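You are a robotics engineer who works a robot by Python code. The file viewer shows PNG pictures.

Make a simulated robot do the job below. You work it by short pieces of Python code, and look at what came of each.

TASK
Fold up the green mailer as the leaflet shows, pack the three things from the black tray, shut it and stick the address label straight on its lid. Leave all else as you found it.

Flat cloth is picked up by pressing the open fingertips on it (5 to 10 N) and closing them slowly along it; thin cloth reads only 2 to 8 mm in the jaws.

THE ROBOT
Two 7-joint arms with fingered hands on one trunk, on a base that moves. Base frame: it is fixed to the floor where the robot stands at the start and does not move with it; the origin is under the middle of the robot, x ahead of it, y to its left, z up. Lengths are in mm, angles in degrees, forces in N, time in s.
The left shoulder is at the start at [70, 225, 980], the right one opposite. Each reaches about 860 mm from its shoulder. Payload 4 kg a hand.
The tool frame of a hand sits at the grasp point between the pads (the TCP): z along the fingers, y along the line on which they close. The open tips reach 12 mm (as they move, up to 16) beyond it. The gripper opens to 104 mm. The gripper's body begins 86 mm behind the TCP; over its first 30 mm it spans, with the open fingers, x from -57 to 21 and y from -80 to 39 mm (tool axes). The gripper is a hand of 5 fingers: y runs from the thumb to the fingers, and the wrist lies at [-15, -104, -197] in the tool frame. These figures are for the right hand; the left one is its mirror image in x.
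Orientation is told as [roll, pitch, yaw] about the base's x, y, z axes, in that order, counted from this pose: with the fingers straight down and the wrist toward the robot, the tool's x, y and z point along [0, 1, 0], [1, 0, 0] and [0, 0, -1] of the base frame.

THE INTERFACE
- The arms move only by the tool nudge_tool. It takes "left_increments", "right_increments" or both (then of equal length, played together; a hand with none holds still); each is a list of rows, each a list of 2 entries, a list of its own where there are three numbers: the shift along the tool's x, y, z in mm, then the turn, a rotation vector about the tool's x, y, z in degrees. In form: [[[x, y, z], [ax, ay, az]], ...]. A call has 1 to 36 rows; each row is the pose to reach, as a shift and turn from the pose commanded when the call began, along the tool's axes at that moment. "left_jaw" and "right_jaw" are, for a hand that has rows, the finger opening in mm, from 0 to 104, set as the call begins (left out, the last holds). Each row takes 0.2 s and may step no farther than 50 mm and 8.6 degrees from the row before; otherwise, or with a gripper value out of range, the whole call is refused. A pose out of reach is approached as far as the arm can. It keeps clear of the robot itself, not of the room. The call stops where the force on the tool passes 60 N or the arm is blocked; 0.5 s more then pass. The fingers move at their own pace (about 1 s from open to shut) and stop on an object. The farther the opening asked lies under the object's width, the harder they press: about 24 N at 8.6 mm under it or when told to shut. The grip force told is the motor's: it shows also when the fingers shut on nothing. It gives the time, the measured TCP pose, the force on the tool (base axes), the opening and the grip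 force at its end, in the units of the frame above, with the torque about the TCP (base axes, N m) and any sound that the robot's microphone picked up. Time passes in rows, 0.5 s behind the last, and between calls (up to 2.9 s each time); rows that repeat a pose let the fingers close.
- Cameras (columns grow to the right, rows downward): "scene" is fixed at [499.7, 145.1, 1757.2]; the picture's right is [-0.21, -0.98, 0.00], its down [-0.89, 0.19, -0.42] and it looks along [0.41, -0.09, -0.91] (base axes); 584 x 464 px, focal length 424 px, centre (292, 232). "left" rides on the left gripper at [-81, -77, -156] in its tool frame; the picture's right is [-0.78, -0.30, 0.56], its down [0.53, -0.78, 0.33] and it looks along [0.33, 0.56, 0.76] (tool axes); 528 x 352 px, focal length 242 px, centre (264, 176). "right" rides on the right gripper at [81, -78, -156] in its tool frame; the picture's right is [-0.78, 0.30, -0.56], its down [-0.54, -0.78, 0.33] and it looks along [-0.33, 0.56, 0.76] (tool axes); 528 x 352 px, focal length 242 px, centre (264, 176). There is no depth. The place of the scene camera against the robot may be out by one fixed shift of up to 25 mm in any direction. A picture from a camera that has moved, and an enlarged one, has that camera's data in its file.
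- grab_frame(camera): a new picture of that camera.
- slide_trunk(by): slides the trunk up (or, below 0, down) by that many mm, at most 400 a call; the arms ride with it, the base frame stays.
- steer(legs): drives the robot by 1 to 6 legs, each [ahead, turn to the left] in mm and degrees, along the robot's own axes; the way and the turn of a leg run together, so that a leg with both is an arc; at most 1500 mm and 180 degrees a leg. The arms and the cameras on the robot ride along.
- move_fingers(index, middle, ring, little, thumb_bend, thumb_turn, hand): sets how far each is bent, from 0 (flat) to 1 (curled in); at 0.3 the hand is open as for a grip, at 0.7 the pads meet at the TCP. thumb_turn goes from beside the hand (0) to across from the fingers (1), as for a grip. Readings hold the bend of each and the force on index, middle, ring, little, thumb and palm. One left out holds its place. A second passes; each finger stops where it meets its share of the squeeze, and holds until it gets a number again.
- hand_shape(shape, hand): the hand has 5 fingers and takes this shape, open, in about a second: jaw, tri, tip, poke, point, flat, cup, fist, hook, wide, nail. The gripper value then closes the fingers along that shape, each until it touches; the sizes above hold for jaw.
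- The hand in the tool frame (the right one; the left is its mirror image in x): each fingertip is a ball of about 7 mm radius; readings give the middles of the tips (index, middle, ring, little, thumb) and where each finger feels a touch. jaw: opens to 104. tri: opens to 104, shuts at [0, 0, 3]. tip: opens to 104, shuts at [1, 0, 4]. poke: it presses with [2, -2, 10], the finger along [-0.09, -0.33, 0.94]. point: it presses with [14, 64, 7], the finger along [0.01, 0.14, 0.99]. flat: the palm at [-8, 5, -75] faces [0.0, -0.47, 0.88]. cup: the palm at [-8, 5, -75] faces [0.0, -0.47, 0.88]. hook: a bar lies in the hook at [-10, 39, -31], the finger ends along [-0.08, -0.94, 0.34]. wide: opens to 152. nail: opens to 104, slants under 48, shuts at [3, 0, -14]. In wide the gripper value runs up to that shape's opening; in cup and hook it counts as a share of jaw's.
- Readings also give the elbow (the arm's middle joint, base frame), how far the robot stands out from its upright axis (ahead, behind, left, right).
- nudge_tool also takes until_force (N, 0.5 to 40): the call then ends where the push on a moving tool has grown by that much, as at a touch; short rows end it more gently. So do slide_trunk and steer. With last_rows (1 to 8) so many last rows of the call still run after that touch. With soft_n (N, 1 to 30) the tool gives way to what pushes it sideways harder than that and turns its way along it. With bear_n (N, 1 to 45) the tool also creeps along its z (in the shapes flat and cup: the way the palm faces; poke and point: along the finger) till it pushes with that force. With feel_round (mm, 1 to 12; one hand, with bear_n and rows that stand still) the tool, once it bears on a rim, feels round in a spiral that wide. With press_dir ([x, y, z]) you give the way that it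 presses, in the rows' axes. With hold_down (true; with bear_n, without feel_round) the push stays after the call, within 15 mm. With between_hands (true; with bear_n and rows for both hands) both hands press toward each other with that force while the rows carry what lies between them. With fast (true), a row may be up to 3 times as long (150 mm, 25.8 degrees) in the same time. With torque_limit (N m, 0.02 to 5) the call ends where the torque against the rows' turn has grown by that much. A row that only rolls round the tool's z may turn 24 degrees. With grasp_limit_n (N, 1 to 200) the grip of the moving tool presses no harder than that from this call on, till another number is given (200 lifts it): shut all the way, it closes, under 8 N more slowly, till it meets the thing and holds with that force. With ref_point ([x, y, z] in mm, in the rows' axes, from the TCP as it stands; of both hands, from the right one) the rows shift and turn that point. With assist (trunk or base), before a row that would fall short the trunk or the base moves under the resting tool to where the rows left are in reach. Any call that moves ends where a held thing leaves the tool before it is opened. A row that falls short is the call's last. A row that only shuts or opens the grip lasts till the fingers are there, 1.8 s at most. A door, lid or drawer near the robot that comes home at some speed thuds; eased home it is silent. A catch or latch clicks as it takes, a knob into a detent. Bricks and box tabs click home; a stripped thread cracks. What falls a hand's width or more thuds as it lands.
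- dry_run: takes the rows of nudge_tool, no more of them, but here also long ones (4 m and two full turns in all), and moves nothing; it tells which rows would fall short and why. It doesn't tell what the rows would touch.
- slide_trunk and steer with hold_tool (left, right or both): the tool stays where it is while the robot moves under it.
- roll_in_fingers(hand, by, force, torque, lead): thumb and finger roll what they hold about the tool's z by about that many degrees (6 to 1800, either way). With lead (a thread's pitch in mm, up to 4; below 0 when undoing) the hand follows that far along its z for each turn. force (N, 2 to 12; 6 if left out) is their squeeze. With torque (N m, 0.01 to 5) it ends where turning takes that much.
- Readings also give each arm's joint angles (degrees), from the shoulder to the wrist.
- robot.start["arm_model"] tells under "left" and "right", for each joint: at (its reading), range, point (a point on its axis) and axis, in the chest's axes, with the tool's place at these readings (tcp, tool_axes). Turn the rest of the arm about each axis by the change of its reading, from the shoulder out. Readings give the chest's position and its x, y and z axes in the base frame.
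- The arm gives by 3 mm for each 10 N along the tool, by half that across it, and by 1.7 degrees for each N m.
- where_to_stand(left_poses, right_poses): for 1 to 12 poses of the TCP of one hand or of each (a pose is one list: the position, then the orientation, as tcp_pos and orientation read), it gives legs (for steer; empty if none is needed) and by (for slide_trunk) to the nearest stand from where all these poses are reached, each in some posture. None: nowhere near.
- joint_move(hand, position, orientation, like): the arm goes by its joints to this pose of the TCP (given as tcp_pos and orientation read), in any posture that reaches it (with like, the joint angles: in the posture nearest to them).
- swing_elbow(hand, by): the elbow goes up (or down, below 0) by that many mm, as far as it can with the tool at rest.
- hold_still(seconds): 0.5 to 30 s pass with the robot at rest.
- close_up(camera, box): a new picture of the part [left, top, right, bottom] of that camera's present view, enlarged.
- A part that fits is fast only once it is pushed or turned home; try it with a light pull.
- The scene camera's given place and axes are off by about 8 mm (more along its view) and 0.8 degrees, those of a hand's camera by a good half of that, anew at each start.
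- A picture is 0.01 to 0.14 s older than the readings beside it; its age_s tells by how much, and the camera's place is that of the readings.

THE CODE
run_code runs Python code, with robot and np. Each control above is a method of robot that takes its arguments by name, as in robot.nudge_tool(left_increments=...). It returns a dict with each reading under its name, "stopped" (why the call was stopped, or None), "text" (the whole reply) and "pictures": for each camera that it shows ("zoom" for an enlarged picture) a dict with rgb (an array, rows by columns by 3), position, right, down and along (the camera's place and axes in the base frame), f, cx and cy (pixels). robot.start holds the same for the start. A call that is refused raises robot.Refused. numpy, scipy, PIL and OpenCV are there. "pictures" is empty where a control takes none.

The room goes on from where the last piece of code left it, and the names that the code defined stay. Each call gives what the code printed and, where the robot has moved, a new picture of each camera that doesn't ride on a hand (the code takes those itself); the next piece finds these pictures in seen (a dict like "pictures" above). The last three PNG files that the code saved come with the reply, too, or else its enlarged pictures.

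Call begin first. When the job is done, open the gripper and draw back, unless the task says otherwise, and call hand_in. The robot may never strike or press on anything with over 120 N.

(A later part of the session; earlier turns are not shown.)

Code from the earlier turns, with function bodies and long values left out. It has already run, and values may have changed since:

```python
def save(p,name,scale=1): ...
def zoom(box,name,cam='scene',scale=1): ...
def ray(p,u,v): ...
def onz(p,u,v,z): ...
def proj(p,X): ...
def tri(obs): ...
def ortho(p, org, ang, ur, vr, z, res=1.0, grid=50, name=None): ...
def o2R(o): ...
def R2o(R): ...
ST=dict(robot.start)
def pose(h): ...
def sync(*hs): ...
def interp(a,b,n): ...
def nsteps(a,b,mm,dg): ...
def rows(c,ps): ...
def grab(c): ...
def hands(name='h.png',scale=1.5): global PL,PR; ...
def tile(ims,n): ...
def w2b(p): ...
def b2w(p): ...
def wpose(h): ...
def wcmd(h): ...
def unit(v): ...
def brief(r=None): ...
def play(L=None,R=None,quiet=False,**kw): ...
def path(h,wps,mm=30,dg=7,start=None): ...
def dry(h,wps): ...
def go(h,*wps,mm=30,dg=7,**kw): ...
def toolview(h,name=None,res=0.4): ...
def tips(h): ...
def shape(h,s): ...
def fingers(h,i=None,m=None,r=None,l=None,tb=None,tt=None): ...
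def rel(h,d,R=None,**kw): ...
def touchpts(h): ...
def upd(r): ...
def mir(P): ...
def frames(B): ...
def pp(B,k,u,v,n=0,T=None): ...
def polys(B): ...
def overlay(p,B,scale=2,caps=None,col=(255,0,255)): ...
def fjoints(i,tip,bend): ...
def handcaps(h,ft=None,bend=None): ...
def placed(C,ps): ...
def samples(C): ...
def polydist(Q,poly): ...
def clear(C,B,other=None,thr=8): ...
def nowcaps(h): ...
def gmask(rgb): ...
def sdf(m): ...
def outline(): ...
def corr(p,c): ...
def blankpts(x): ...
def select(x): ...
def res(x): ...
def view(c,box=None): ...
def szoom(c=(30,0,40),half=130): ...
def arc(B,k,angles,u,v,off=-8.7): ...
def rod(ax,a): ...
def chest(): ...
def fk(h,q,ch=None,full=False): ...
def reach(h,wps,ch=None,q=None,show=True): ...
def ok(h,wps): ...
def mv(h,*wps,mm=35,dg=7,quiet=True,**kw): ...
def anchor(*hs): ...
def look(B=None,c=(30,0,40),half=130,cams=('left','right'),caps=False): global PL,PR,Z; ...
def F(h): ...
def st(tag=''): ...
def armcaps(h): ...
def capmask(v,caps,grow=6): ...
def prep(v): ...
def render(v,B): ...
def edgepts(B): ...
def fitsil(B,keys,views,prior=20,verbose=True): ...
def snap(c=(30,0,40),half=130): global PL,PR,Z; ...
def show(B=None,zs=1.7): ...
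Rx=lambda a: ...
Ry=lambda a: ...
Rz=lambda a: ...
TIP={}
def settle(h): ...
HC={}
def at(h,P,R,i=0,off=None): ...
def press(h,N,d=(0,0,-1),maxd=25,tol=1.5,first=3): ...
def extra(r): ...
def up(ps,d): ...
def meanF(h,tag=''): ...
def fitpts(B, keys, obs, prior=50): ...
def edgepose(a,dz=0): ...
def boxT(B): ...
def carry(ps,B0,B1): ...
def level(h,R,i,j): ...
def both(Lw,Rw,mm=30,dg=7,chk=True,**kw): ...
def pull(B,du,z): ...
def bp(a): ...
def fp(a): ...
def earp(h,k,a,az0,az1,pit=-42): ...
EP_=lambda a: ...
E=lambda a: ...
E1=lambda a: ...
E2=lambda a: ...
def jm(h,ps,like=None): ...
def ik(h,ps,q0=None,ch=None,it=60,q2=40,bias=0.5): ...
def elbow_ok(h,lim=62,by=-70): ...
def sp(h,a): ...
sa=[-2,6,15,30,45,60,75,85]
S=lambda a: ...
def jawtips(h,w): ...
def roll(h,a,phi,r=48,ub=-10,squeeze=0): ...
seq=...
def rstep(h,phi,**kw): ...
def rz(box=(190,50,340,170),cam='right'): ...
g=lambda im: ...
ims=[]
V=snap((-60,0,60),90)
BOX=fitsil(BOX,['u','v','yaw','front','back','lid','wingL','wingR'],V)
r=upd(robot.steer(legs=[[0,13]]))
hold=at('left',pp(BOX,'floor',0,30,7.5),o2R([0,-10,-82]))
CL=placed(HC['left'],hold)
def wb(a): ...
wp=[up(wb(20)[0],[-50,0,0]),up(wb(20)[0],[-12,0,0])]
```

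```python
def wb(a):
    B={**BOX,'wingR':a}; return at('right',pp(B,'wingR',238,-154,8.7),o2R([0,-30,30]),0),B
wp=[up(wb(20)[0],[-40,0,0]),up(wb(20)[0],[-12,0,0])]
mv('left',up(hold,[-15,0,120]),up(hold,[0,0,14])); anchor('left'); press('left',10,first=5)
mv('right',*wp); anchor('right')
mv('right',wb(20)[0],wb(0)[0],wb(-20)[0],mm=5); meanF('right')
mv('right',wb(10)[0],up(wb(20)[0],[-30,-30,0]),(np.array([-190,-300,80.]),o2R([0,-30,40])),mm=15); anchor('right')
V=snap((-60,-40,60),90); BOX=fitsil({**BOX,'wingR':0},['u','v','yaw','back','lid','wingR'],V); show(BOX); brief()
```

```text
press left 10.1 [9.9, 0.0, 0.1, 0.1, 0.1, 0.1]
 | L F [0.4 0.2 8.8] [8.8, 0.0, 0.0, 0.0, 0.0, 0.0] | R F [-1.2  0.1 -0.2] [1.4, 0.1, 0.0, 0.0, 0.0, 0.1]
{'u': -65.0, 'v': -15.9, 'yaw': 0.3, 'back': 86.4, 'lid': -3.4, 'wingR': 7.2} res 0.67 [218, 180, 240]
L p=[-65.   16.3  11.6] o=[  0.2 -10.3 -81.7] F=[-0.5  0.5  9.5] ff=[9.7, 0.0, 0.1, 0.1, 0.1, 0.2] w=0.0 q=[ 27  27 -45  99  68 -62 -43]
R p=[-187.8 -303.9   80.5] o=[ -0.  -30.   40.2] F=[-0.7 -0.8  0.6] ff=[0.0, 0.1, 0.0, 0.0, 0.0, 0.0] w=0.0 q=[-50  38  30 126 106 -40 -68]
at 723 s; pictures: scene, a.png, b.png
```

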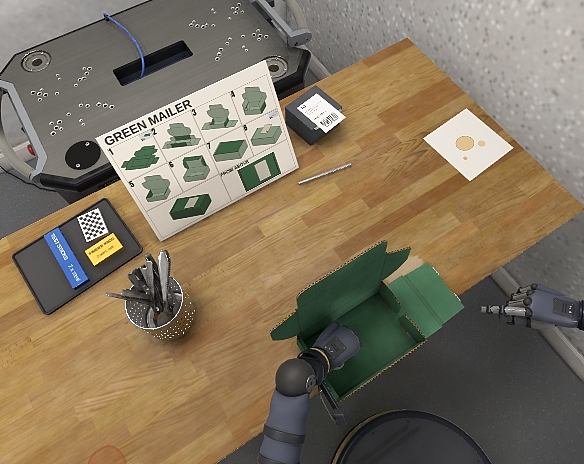

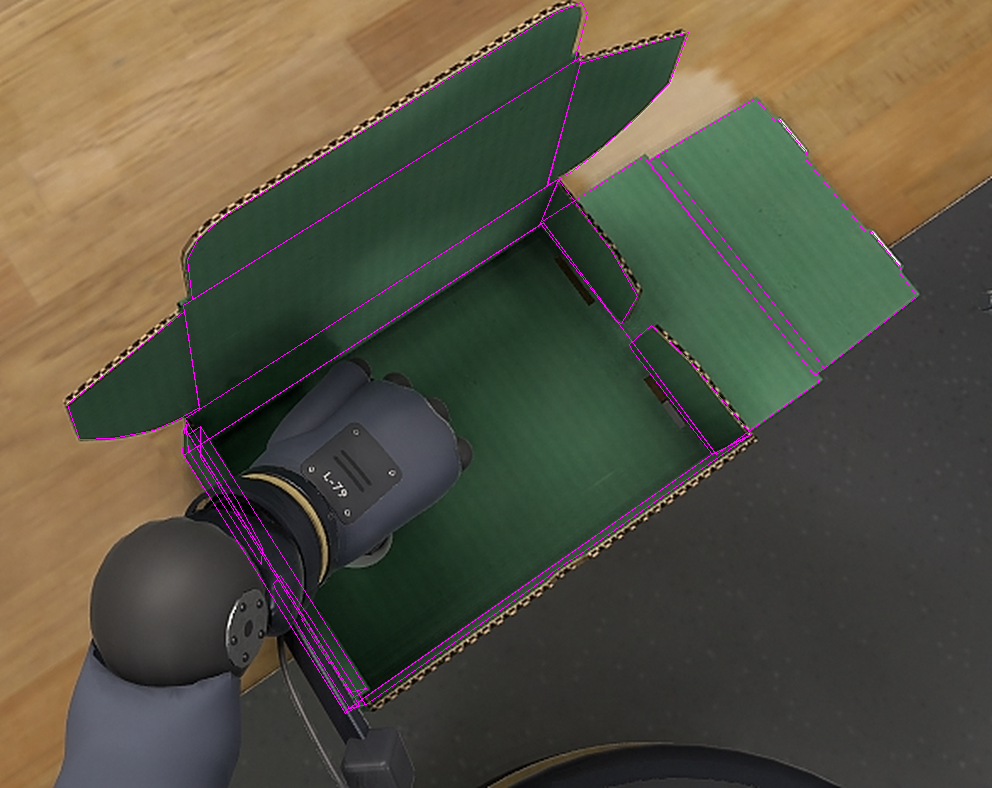

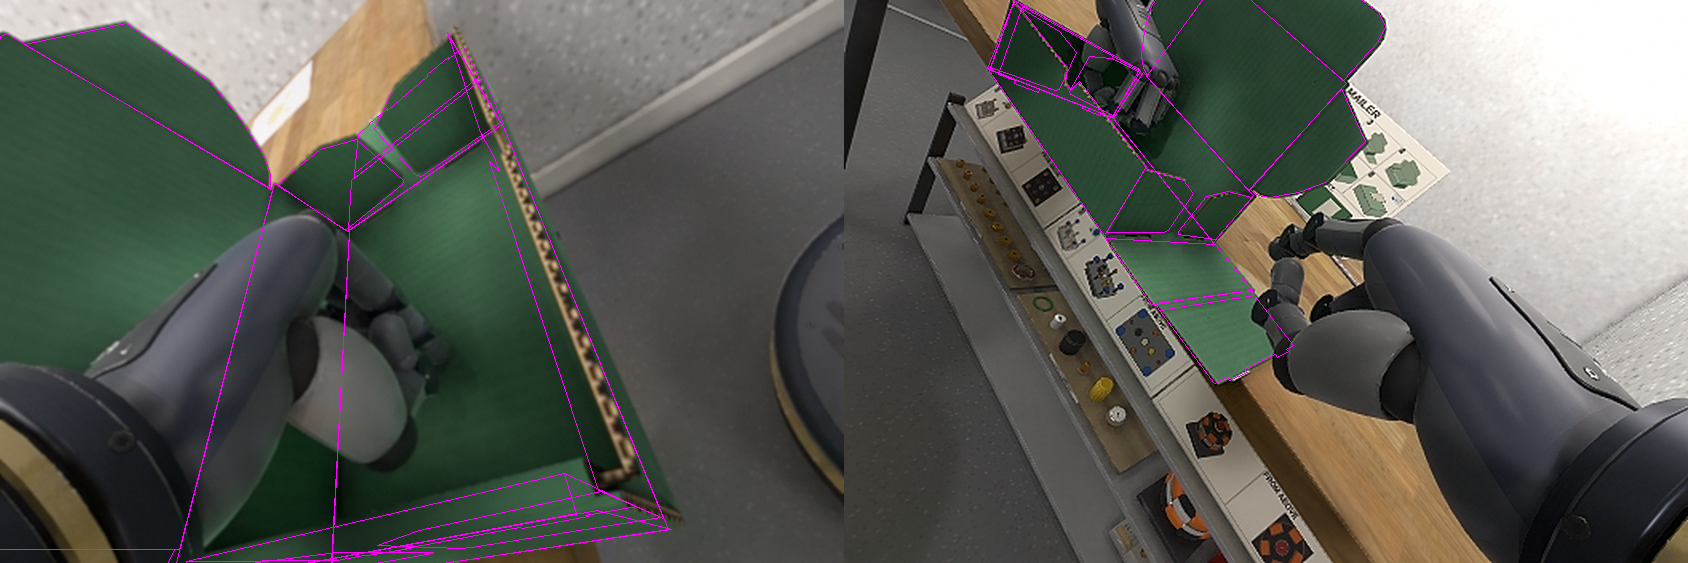

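```python
BOX.update(front=86)
rel('left',[0,0,-1],quiet=True)
fingers('right',i=0.0); settle('right'); sync('right'); CL=nowcaps('left')
for a in sa[::2]:
    q,B=sp('right',a); print(a,clear(placed(HC['right'],q),B,CL,thr=12))
S=lambda a:sp('right',a)[0]
wp=[up(S(-2),[-45,-15,30]),up(S(-2),[-35,-10,-4]),up(S(-2),[0,0,-3])]
assert ok('right',wp+[S(a) for a in sa])
mv('right',*wp[:2],mm=20); anchor('right'); mv('right',wp[2],mm=6)
mv('right',*[S(a) for a in sa[:4]],mm=5,dg=3); meanF('right',30)
mv('right',*[S(a) for a in sa[4:]],mm=7,dg=3); meanF('right',85)
mv('right',S(70),S(55),up(S(48),[-20,-20,0]),(np.array([-150,-350,100.]),o2R([0,-35,65])),mm=12,dg=4)
shape('right','jaw'); play(R=[wcmd('right')]*4,right_jaw=55,quiet=True); anchor('right'); elbow_ok('right')
V=snap((-60,-80,60),95); BOX=fitsil({**BOX,'sideR':60},['u','v','yaw','sideR','back','lid'],V); show(BOX); brief()
```

```text
-2 [('inR', 'idx2', -3.8), ('table', 'idx3', 4.8)]
15 [('inR', 'idx2', -2.9)]
45 [('inR', 'idx3', 0.0)]
75 [('inR', 'idx3', 0.0)]
30 | L F [ 0.3  5.  11.6] [11.6, 0.0, 0.0, 0.1, 0.0, 0.0] | R F [-0.1 -0.2  0.2] [0.0, 0.0, 0.1, 0.0, 0.0, 0.0]
85 | L F [ 0.4 -1.1 10.2] [9.8, 0.0, 0.1, 0.1, 0.0, 0.0] | R F [-0.  -0.1  0.3] [0.1, 0.0, 0.1, 0.0, 0.1, 0.0]
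{'u': -58.2, 'v': -19.6, 'yaw': 5.2, 'sideR': 53.0, 'back': 88.9, 'lid': -5.3} res 1.11 [207, 187, 271]
L p=[-64.4  18.4  12.3] o=[  0.1 -10.5 -81.8] F=[-1.5  2.6 11.6] ff=[10.8, 0.0, 0.0, 0.0, 0.0, 0.0] w=0.0 q=[ 27  28 -45  99  69 -62 -43]
R p=[-149.9 -349.6  100.4] o=[  0.  -34.6  64.5] F=[-0.6 -0.1  0.1] ff=[0.0, 0.1, 0.1, 0.1, 0.0, 0.0] w=55.1 q=[-31  54  23 102 130 -67 -88]
at 749 s; pictures: scene, a.png, b.png
```

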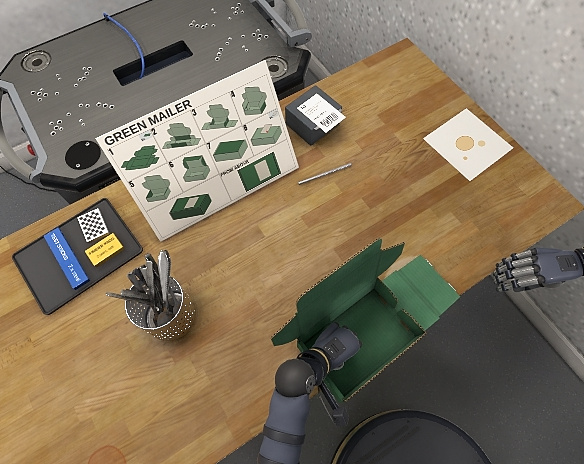

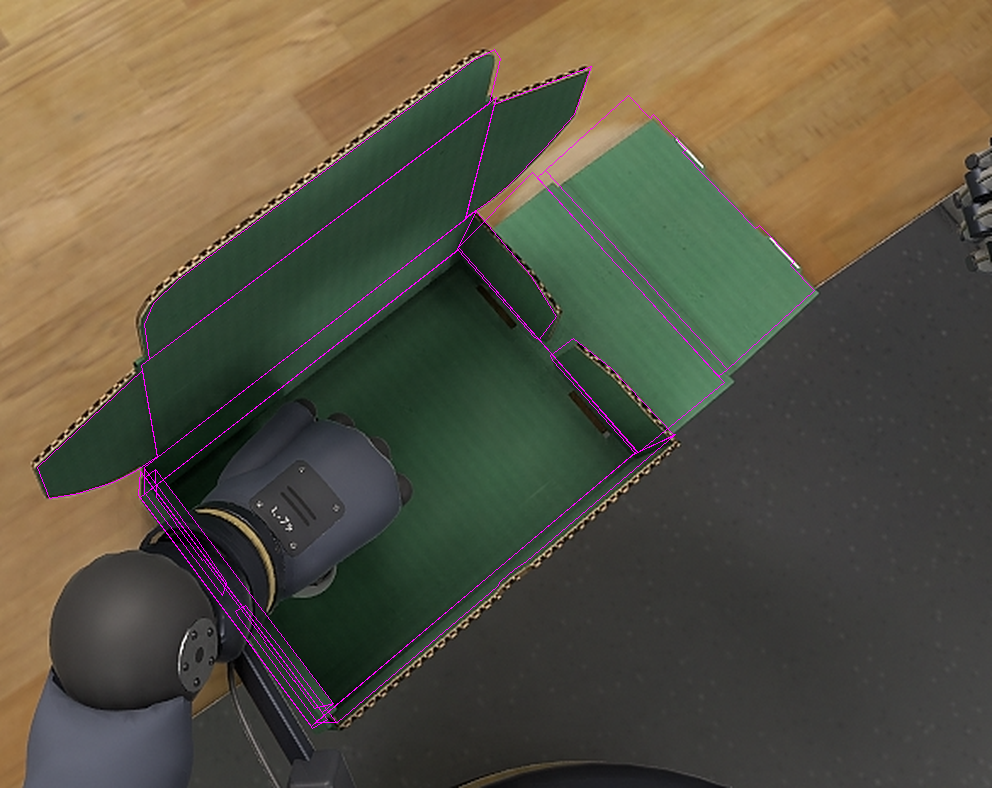

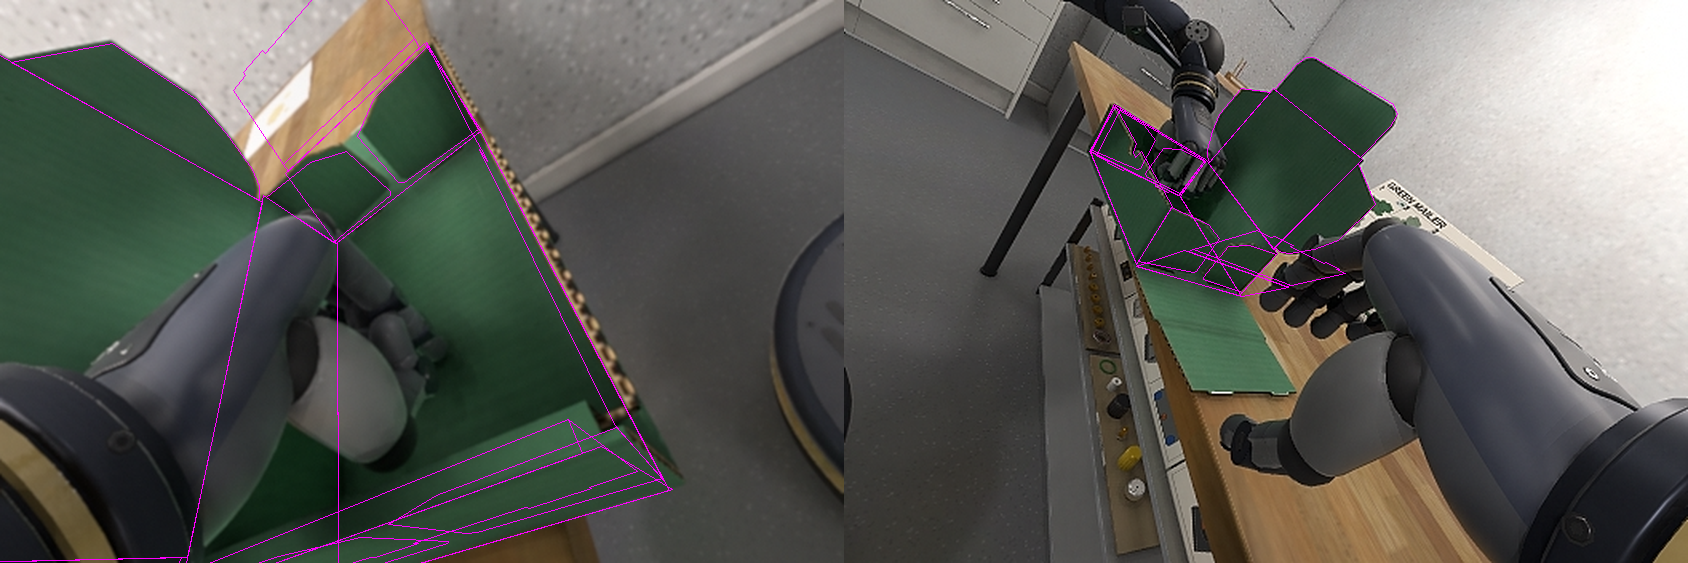

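```python
print(TIP['right'][0])
BOX=fitsil({**BOX,'sideR':0,'back':86,'lid':-3},['u','v','yaw'],V)
shape('right','poke'); settle('right'); sync('right')
RR=o2R([0,0,50])
b=at('right',pp(BOX,'floor',69+18,-235)*[1,1,0]+[0,0,18],RR); print(clear(placed(HC['right'],b),BOX,thr=15))
B1={**BOX,'yaw':-1,'u':-66}
b3=at('right',pp(B1,'floor',69+5,-235)*[1,1,0]+[0,0,7.5],RR); print(clear(placed(HC['right'],b3),B1,thr=15))
mv('right',up(b,[-20,-30,60]),b); anchor('right')
rel('right',[0,0,-18],mm=1.5,until_force=1.5,quiet=True); rel('right',[0,0,0.6],quiet=True); print(tips('right')[0]); b3[0][2]=wcmd('right')[0][2]
rel('left',[0,0,5],quiet=True)
mv('right',b3,mm=4); st()
mv('right',up(b3,[10,0,0]),up(b3,[10,-20,60]),(np.array([-170,-330,80.]),o2R([0,-30,40])),mm=20); anchor()
V=snap((-60,-80,60),95); BOX=fitsil(B1,['u','v','yaw'],V); show(BOX); brief()
```

```text
[ 10.5  92.5 -20.7]
{'u': -62.2, 'v': -19.9, 'yaw': 5.1} res 0.69 [216, 193, 302]
[('table', 'idx3', 11.0)]
[('inR', 'idx3', -0.8), ('table', 'idx3', 0.5)]
[  46.94 -245.26    7.1 ]
 | L F [0.1 0.1 0.1] [0.0, 0.0, 0.0, 0.0, 0.0, 0.0] | R F [ 0.2 -0.2 -0.1] [0.5, 0.1, 0.2, 0.1, 0.1, 0.0]
{'u': -69.9, 'v': -17.7, 'yaw': 0.7} res 0.79 [213, 190, 208]
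L p=[-64.1  18.3  16. ] o=[  0.1 -10.5 -81.8] F=[0.  0.7 0.2] ff=[0.0, 0.0, 0.0, 0.0, 0.1, 0.1] w=0.0 q=[ 27  28 -45 100  69 -62 -43]
R p=[-169.6 -328.6   78.7] o=[  0. -30.  40.] F=[0.3 0.5 0.6] ff=[0.0, 0.0, 0.0, 0.0, 0.0, 0.0] w=0.2 q=[-52  47  29 121 118 -35 -76]
at 765 s; pictures: scene, a.png, b.png
```

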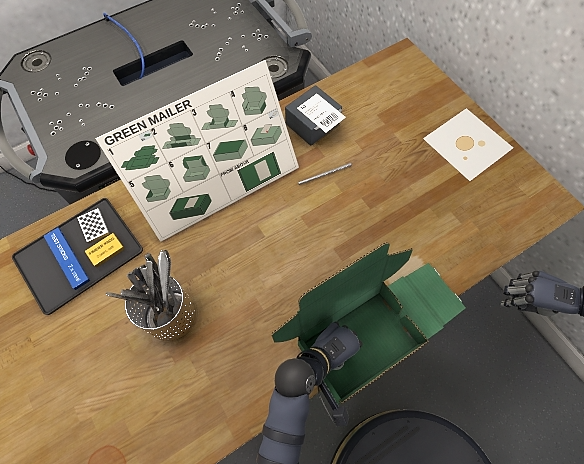

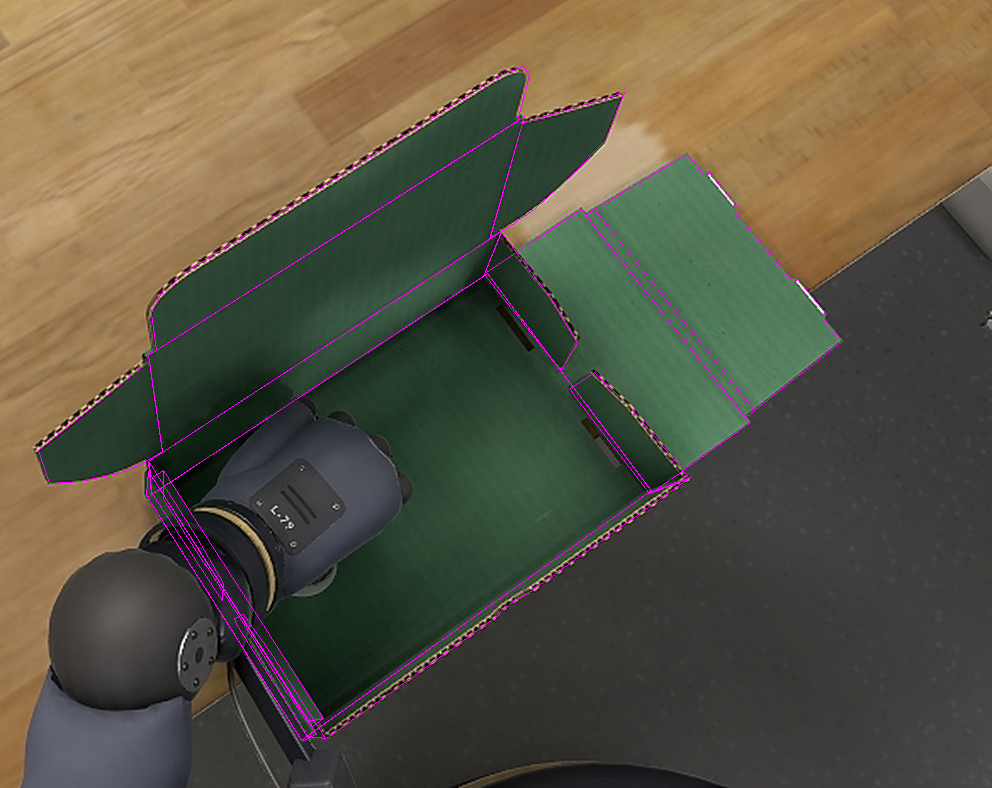

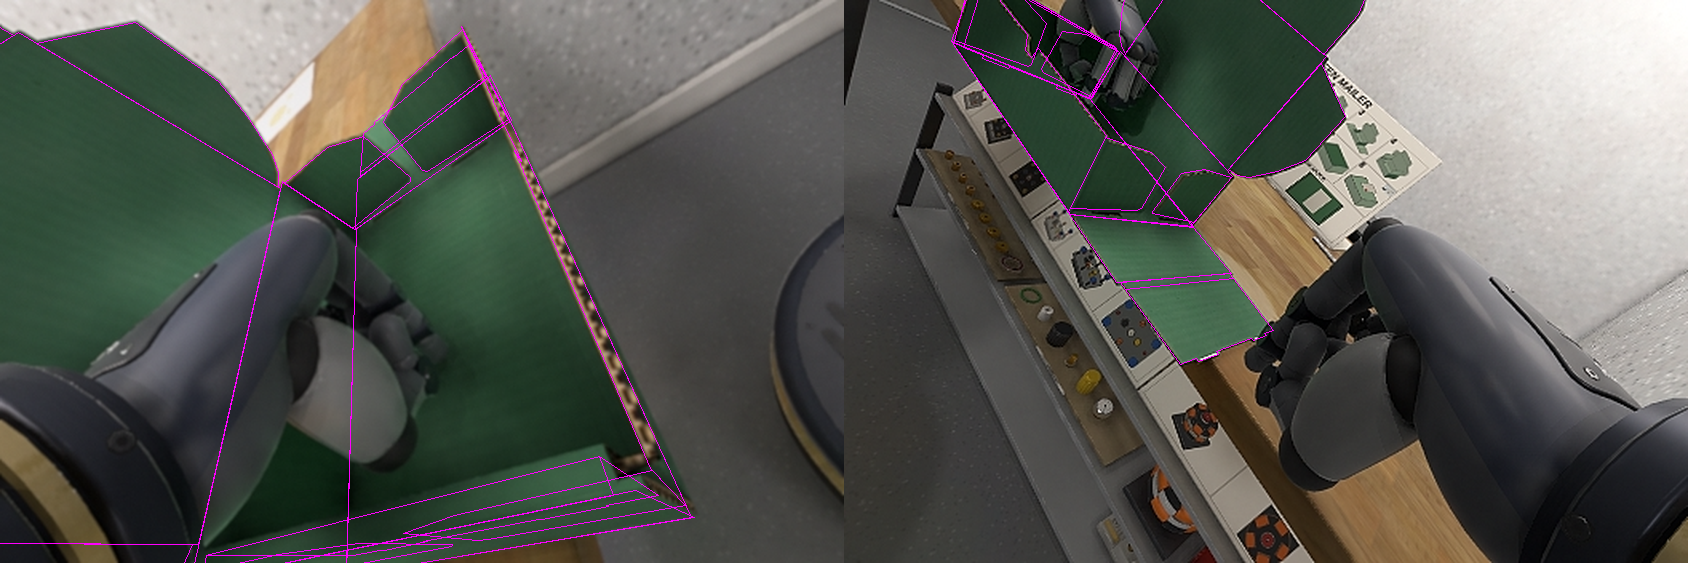

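```python
sync('left'); press('left',12,first=5)
shape('right','point'); fingers('right',i=0.0); fingers('right',i=0.0); print(settle('right')[0]); sync('right')
S=lambda a:sp('right',a)[0]
wp=[up(S(-2),[-45,-15,30]),up(S(-2),[-35,-10,-12]),up(S(-2),[0,0,-10])]
mv('right',*wp[:2],mm=20); anchor('right'); print(tips('right')[0],ST['right_fingertips'][0],ST['right_joint angles']); settle('right')
wp=[up(S(-2),[-45,-15,30]),up(S(-2),[-35,-10,-12]),up(S(-2),[0,0,-10])]
mv('right',wp[2],mm=5); meanF('right'); print(tips('right')[0],ST['right_fingertips'][0])
for a in (-2,6,15):
    mv('right',S(a),mm=4,dg=3); meanF('right',a); print(tips('right')[0],ST['right_fingertips'][0])
V=snap((-60,-80,60),95); B1=fitsil(sp('right',15)[1],['u','v','yaw'],V); show(B1)
```

```text
press left 11.6 [11.9, 0.1, 0.1, 0.0, 0.0, 0.0]
[ 11.6  91.2 -18.3]
[-158.63 -260.83  -16.82] [12.9, 95.9, -24.1] [-41.0, 14.2, 17.8, 98.8, 120.4, -39.8, -111.7]
 | L F [ 2.  -3.3  9. ] [9.0, 0.0, 0.0, 0.0, 0.0, 0.0] | R F [-0.2 -0.1 -0. ] [0.0, 0.0, 0.0, 0.0, 0.0, 0.0]
[-123.83 -247.6   -18.94] [12.9, 95.9, -24.1]
-2 | L F [ 1.9 -3.1  9. ] [9.0, 0.0, 0.1, 0.0, 0.0, 0.1] | R F [-0.1  0.2  0.2] [0.0, 0.1, 0.1, 0.0, 0.0, 0.0]
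[-124.42 -248.66   -8.54] [12.9, 95.9, -24.1]
6 | L F [ 0.8 -2.6  9.3] [9.3, 0.1, 0.0, 0.0, 0.0, 0.0] | R F [ 0.  -0.  -0.8] [0.3, 0.0, 0.0, 0.0, 0.1, 0.0]
[-125.42 -248.95    0.26] [13.2, 89.7, -19.0]
15 | L F [ 0.4 -1.5 10.1] [10.1, 0.1, 0.0, 0.1, 0.0, 0.1] | R F [ 0.5 -0.4 -1.2] [0.6, 0.0, 0.1, 0.0, 0.1, 0.0]
[-118.72 -254.42   22.16] [5.1, 92.6, -20.8]
{'u': -67.4, 'v': -25.0, 'yaw': -0.7} res 1.01 [213, 171, 211]
at 793 s; pictures: scene, a.png, b.png
```

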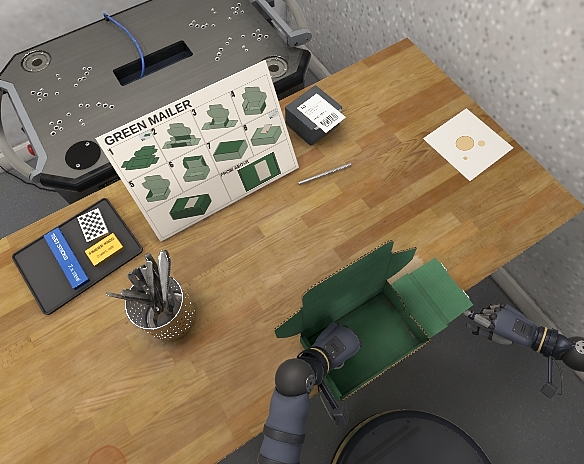

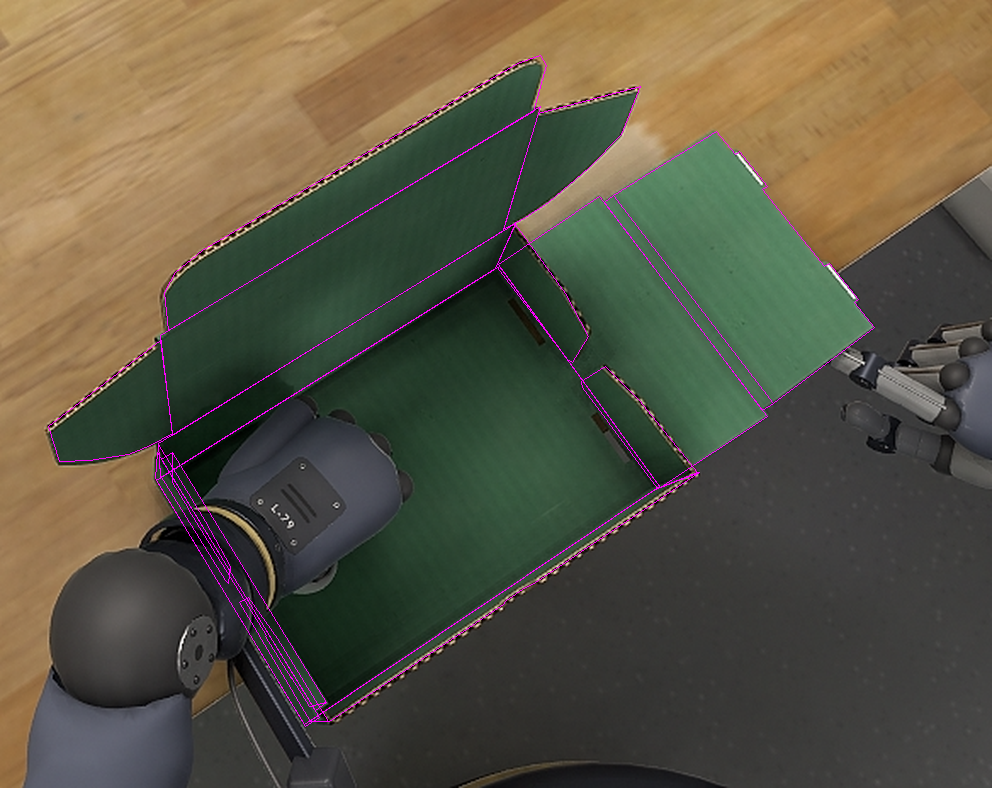

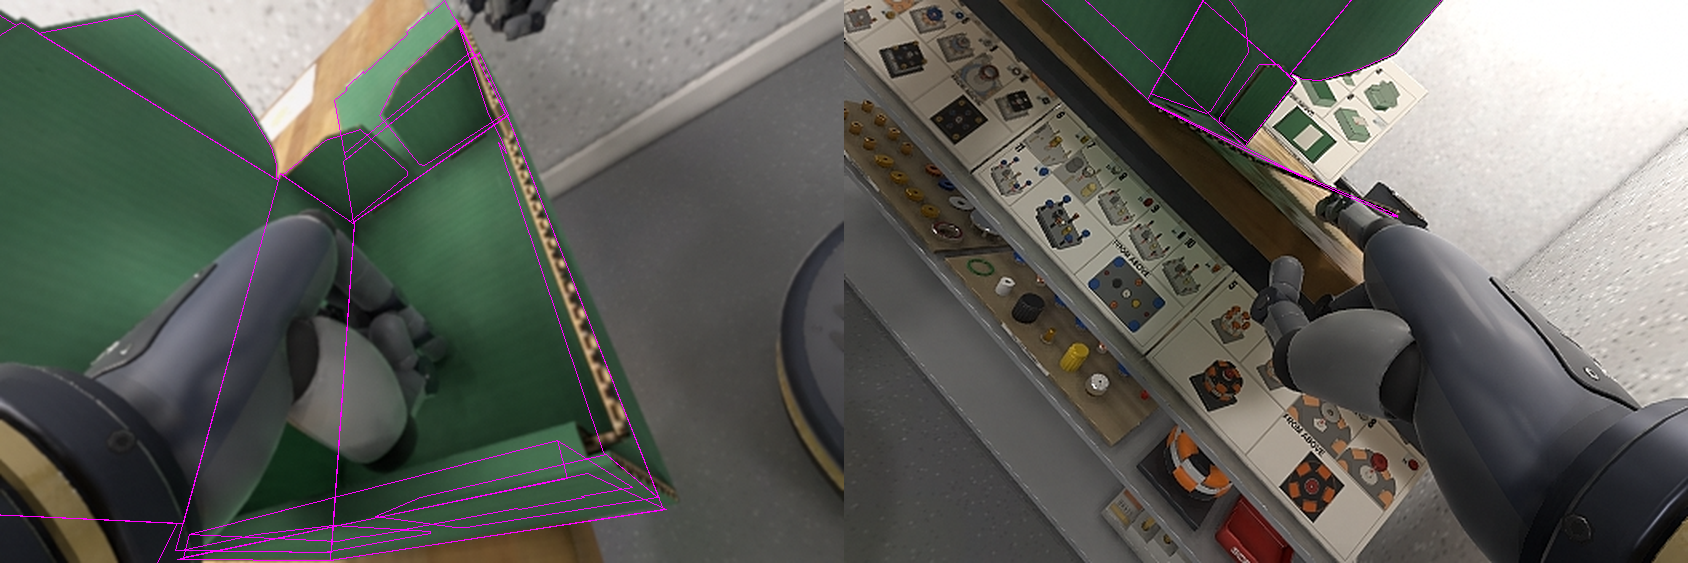

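```python
BOX.update(u=-67.4,v=-24,yaw=-0.7)
mv('right',*[S(a) for a in (22,30,45)],mm=7,dg=3); meanF('right',45)
mv('right',*[S(a) for a in (60,75,84)],mm=7,dg=3); meanF('right',84)
mv('right',S(70),S(55),up(S(48),[-20,-20,0]),(np.array([-150,-360,100.]),o2R([0,-35,65])),mm=12,dg=4)
shape('right','jaw'); play(R=[wcmd('right')]*4,right_jaw=55,quiet=True); anchor('right'); elbow_ok('right')
V=snap((-60,-80,60),95); BOX=fitsil({**BOX,'sideR':60},['u','v','yaw','sideR','back','lid'],V); show(BOX); brief()
```

```text
45 | L F [-0.2  0.3 10.7] [10.0, 0.0, 0.1, 0.1, 0.0, 0.0] | R F [ 0.1 -0.8 -0.7] [0.9, 0.1, 0.0, 0.1, 0.0, 0.1]
84 | L F [ 0.3 -0.4 10.3] [10.2, 0.0, 0.1, 0.0, 0.1, 0.1] | R F [ 0.4 -0.5  0.3] [0.6, 0.0, 0.0, 0.0, 0.0, 0.0]
{'u': -67.3, 'v': -25.2, 'yaw': -0.7, 'sideR': 58.6, 'back': 86.7, 'lid': -3.1} res 0.57 [216, 190, 272]
L p=[-63.6  15.6  11.5] o=[  0.4 -11.  -81.8] F=[-0.9 -1.1  9.9] ff=[10.2, 0.0, 0.1, 0.0, 0.0, 0.0] w=0.0 q=[ 27  27 -45  99  69 -61 -44]
R p=[-154.  -358.3  102.2] o=[ -0.2 -34.8  64.8] F=[ 0.3 -0.4 -0.2] ff=[0.1, 0.1, 0.0, 0.0, 0.0, 0.1] w=54.7 q=[-33  56  24 100 133 -68 -91]
at 811 s; pictures: scene, a.png, b.png
```

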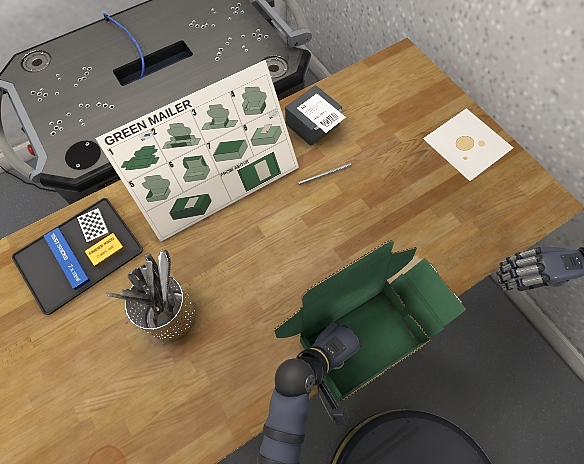

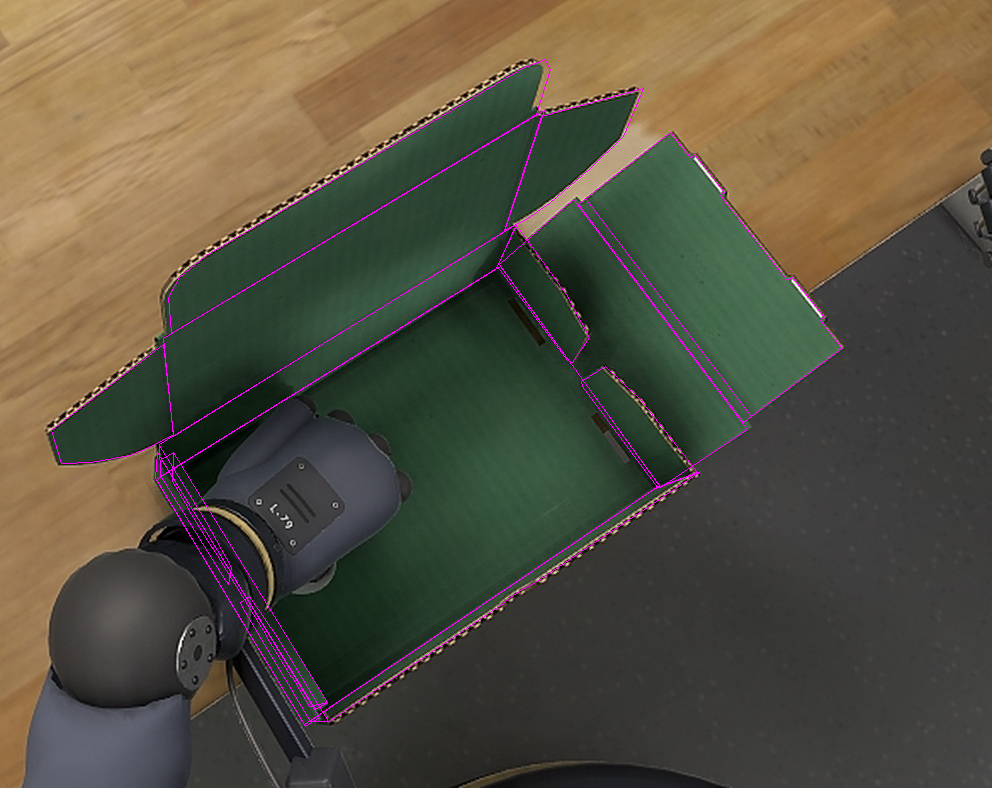

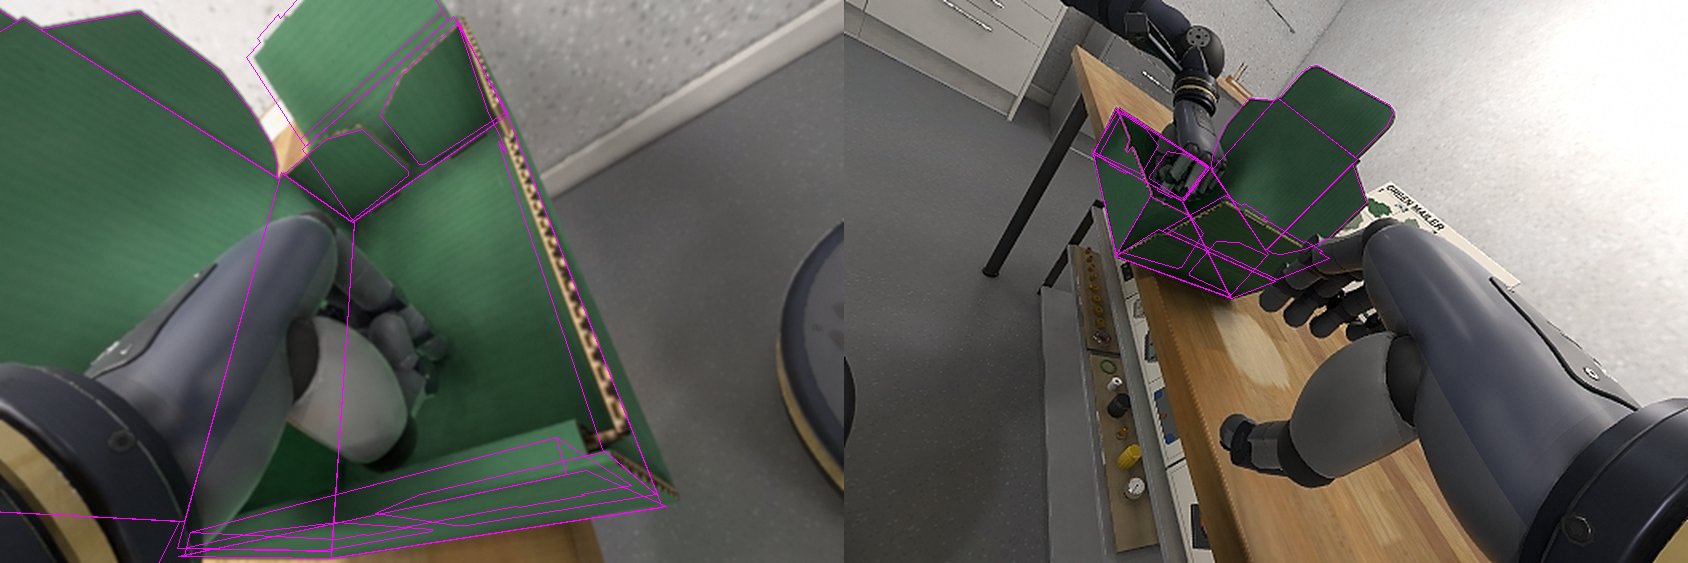

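```python
CL=nowcaps('left')
for a,phi in seq[::2]:
    q,w,B=roll('right',a,phi); ft,bd=jawtips('right',w)
    print(a,phi,round(w),[c for c in clear(placed(handcaps('right',ft,bd),q),B,CL,thr=5)])
Q=[roll('right',*s)[0] for s in seq]
wp=[up(Q[0],[-30,-70,10]),up(Q[0],[0,-18,-8])]
assert ok('right',wp+Q)
mv('right',*wp,mm=20); anchor('right')
mv('right',*Q[:4],mm=7,dg=3); meanF('right','90/6')
mv('right',*Q[4:7],mm=6,dg=3); meanF('right','90/65')
V=snap((-60,-80,60),80); B1=fitsil(roll('right',90,65)[2],['u','v','yaw'],V); show(B1); brief()
```

```text
60 0 55 [('inR', 'mid2', -1.5)]
80 4 55 [('inR', 'mid3', 0.5)]
90 25 55 [('inR', 'mid3', 0.3)]
90 65 55 [('sideR', 'th3', 0.2), ('brR', 'th3', 4.8), ('inR', 'mid3', 0.1)]
90 92 55 [('sideR', 'th3', 0.0), ('inR', 'mid3', 0.0)]
90 120 47 [('sideR', 'th3', -0.1), ('inR', 'mid3', -0.4)]
90 150 33 [('sideR', 'th3', 0.9), ('brR', 'th2', 4.0), ('inR', 'idx3', 0.3)]
90 180 10 [('feR', 'idx3', 2.5), ('sideR', 'th3', 0.2), ('inR', 'mid3', 0.2)]
90/6 | L F [ 0.  -0.4 10.1] [10.3, 0.0, 0.0, 0.0, 0.0, 0.0] | R F [-0.1 -0.7 -0.2] [0.6, 0.1, 0.0, 0.1, 0.1, 0.1]
90/65 | L F [ 0.6  0.1 10.2] [10.3, 0.1, 0.0, 0.1, 0.1, 0.0] | R F [ 0.5 -1.3  1.2] [0.1, 2.1, 0.0, 0.1, 0.0, 0.0]
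{'u': -67.3, 'v': -25.1, 'yaw': -0.5} res 0.95 [159, 168, 240]
L p=[-63.6  15.5  11.5] o=[  0.5 -10.9 -81.8] F=[-0.1 -0.5  9.9] ff=[10.3, 0.1, 0.0, 0.1, 0.1, 0.0] w=0.0 q=[ 27  27 -45  99  69 -61 -44]
R p=[ -79.3 -131.6   87.6] o=[  0.2 -40.8  89.2] F=[ 0.7 -2.1  1.4] ff=[0.1, 2.1, 0.0, 0.1, 0.0, 0.0] w=54.9 q=[ 15  40 -22  93 118 -71 -83]
at 822 s; pictures: scene, a.png, b.png
```

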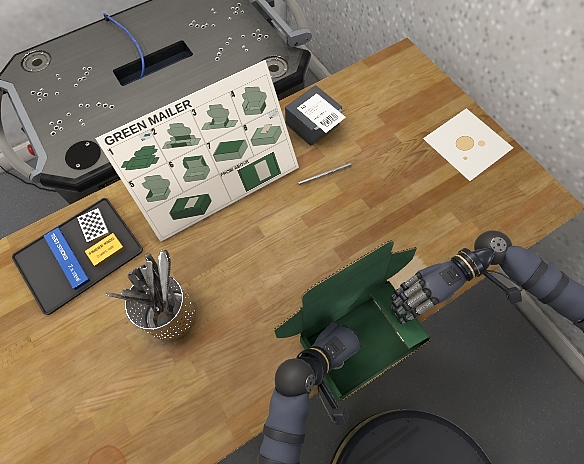

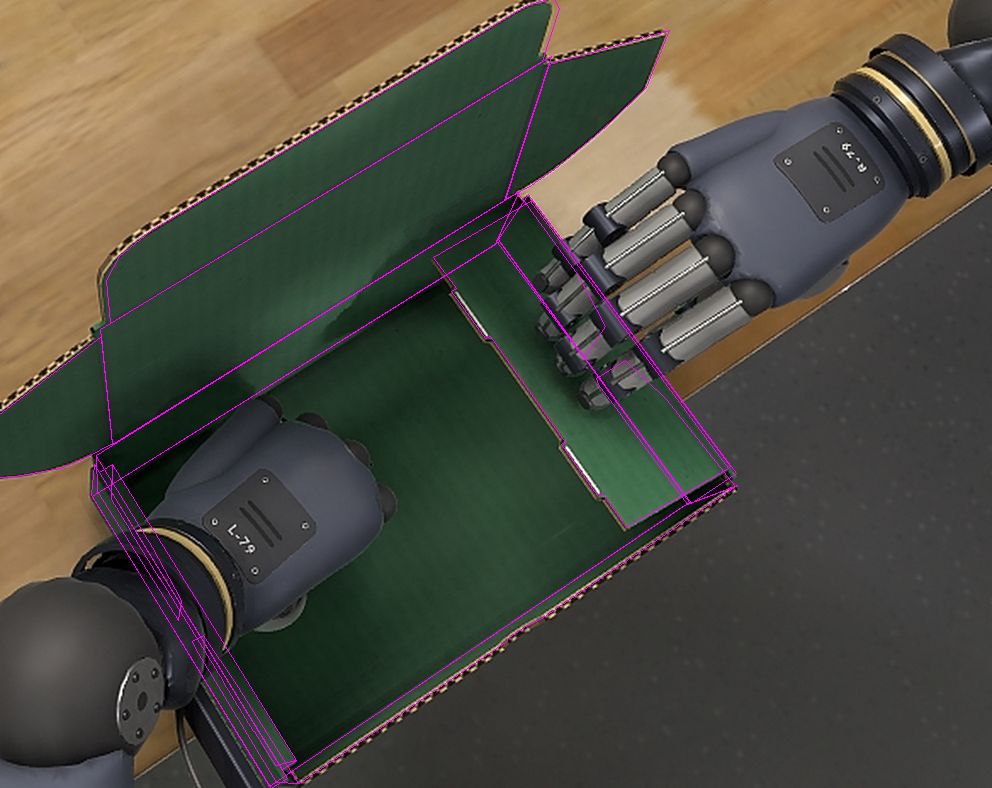

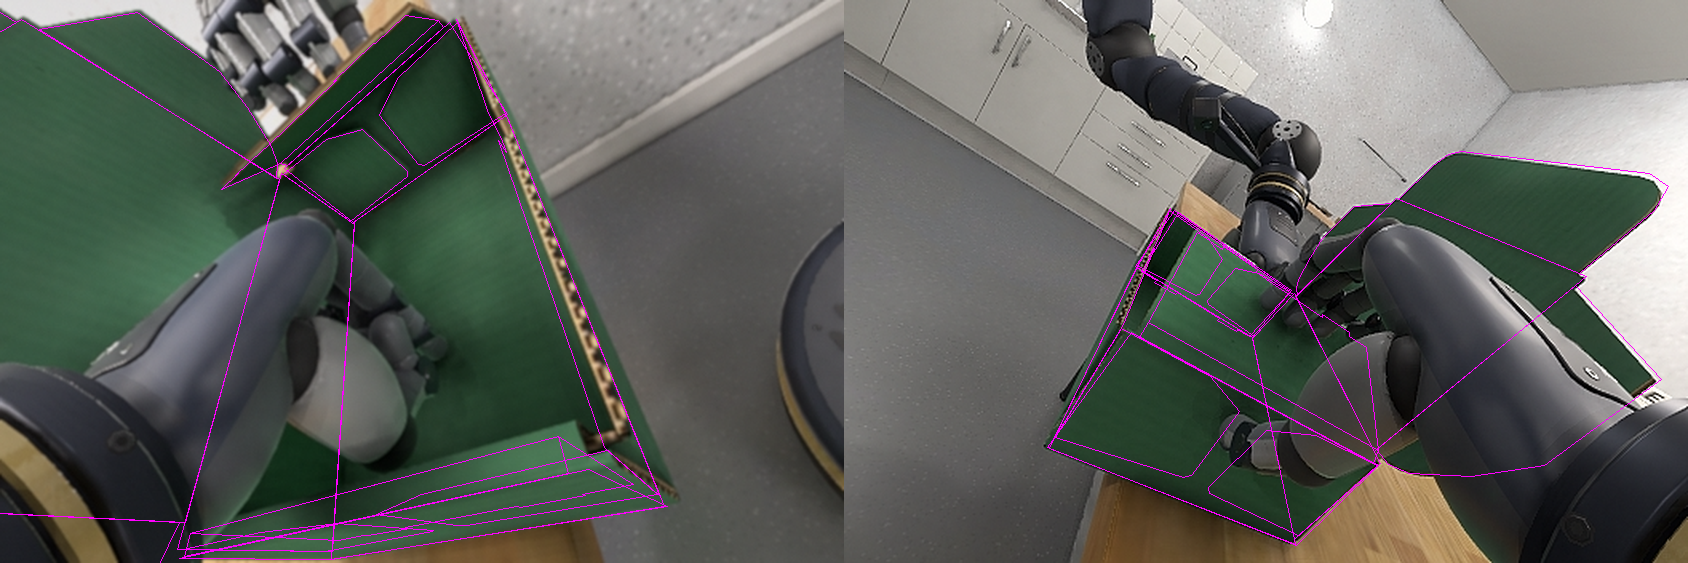

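```python
for phi,r_ in ((80,48),(92,48),(105,49),(120,50),(135,51),(150,52),(160,52)): B1=rstep('right',phi,r=r_)
ims=[rz((200,50,350,170),'left')['rgb']]
q160=wcmd('right')
for w,dv,dz in((18,-2,0),(10,-4,0.5),(0,-7,1)):
    r=play(R=[up(q160,[0,dv,dz])]*5,right_jaw=w,quiet=True); st(ST['right_gripper_width']); print(tips('right')[[0,1,4]].ravel())
    if F('right')[2]>5: q160=up(q160,[0,0,2])
ims.append(rz((200,50,350,170),'left')['rgb'])
save(tile([g(i) for i in ims],2),'a.png',1.5)
```

```text
80 w=55.0/55.5 | L F [ 0.1  0.1 10.9] [10.3, 0.0, 0.0, 0.0, 0.1, 0.0] | R F [-1.2 -0.5  3.2] [0.0, 2.1, 0.1, 0.0, 0.0, 0.1]
92 w=55.0/55.1 | L F [-0.3  0.  10.2] [10.2, 0.0, 0.0, 0.0, 0.1, 0.1] | R F [1.3 0.5 2.1] [0.0, 2.0, 0.0, 0.1, 0.1, 0.0]
105 w=53.3/53.8 | L F [ 0.6 -0.1 11.6] [10.2, 0.0, 0.0, 0.1, 0.0, 0.1] | R F [0.  0.6 1.8] [0.0, 2.0, 0.0, 0.0, 0.0, 0.1]
120 w=49.2/49.2 | L F [ 0.7 -1.3 10.4] [10.2, 0.1, 0.0, 0.0, 0.1, 0.0] | R F [0.1 0.1 2.9] [0.1, 2.0, 0.0, 0.1, 0.1, 0.1]
135 w=43.4/38.6 | L F [ 0.3 -0.3 10.6] [10.0, 0.0, 0.0, 0.0, 0.1, 0.0] | R F [-0.1  0.7  2.3] [0.4, 1.8, 0.3, 0.0, 1.7, 0.1]
150 w=35.5/33.3 | L F [-0.7 -0.1 10.2] [10.2, 0.0, 0.0, 0.0, 0.1, 0.1] | R F [-1.  -0.1  3.5] [0.0, 1.7, 0.2, 0.1, 1.6, 0.0]
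160 w=27.8/27.3 | L F [ 0.9 -0.1 10.3] [9.9, 0.0, 0.0, 0.1, 0.0, 0.0] | R F [-1.8 -0.5  5.2] [1.4, 1.2, 0.8, 0.1, 3.4, 0.0]
22.6 | L F [ 0.4 -0.5 10.1] [10.0, 0.1, 0.1, 0.0, 0.0, 0.1] | R F [ 0.  -1.   2.5] [3.7, 2.8, 1.8, 0.0, 8.5, 0.0]
[ -83.08 -118.97   30.63  -65.46 -117.26   29.61  -77.82 -152.12   35.17]
18.1 | L F [ 0.2 -0.3 10.1] [10.1, 0.0, 0.1, 0.1, 0.1, 0.0] | R F [0.9 0.1 3.6] [9.5, 5.5, 2.8, 0.0, 18.6, 0.0]
[ -82.25 -120.35   29.72  -65.94 -119.51   28.93  -78.16 -149.7    34.02]
11.3 | L F [ 0.4 -0.3 10. ] [10.2, 0.1, 0.1, 0.0, 0.1, 0.1] | R F [ 0.2 -1.5  3.3] [8.8, 4.2, 1.5, 0.1, 17.7, 0.1]
[ -83.09 -131.2    30.05  -67.48 -130.46   30.01  -78.99 -150.32   34.73]
at 835 s; pictures: scene, a.png
```

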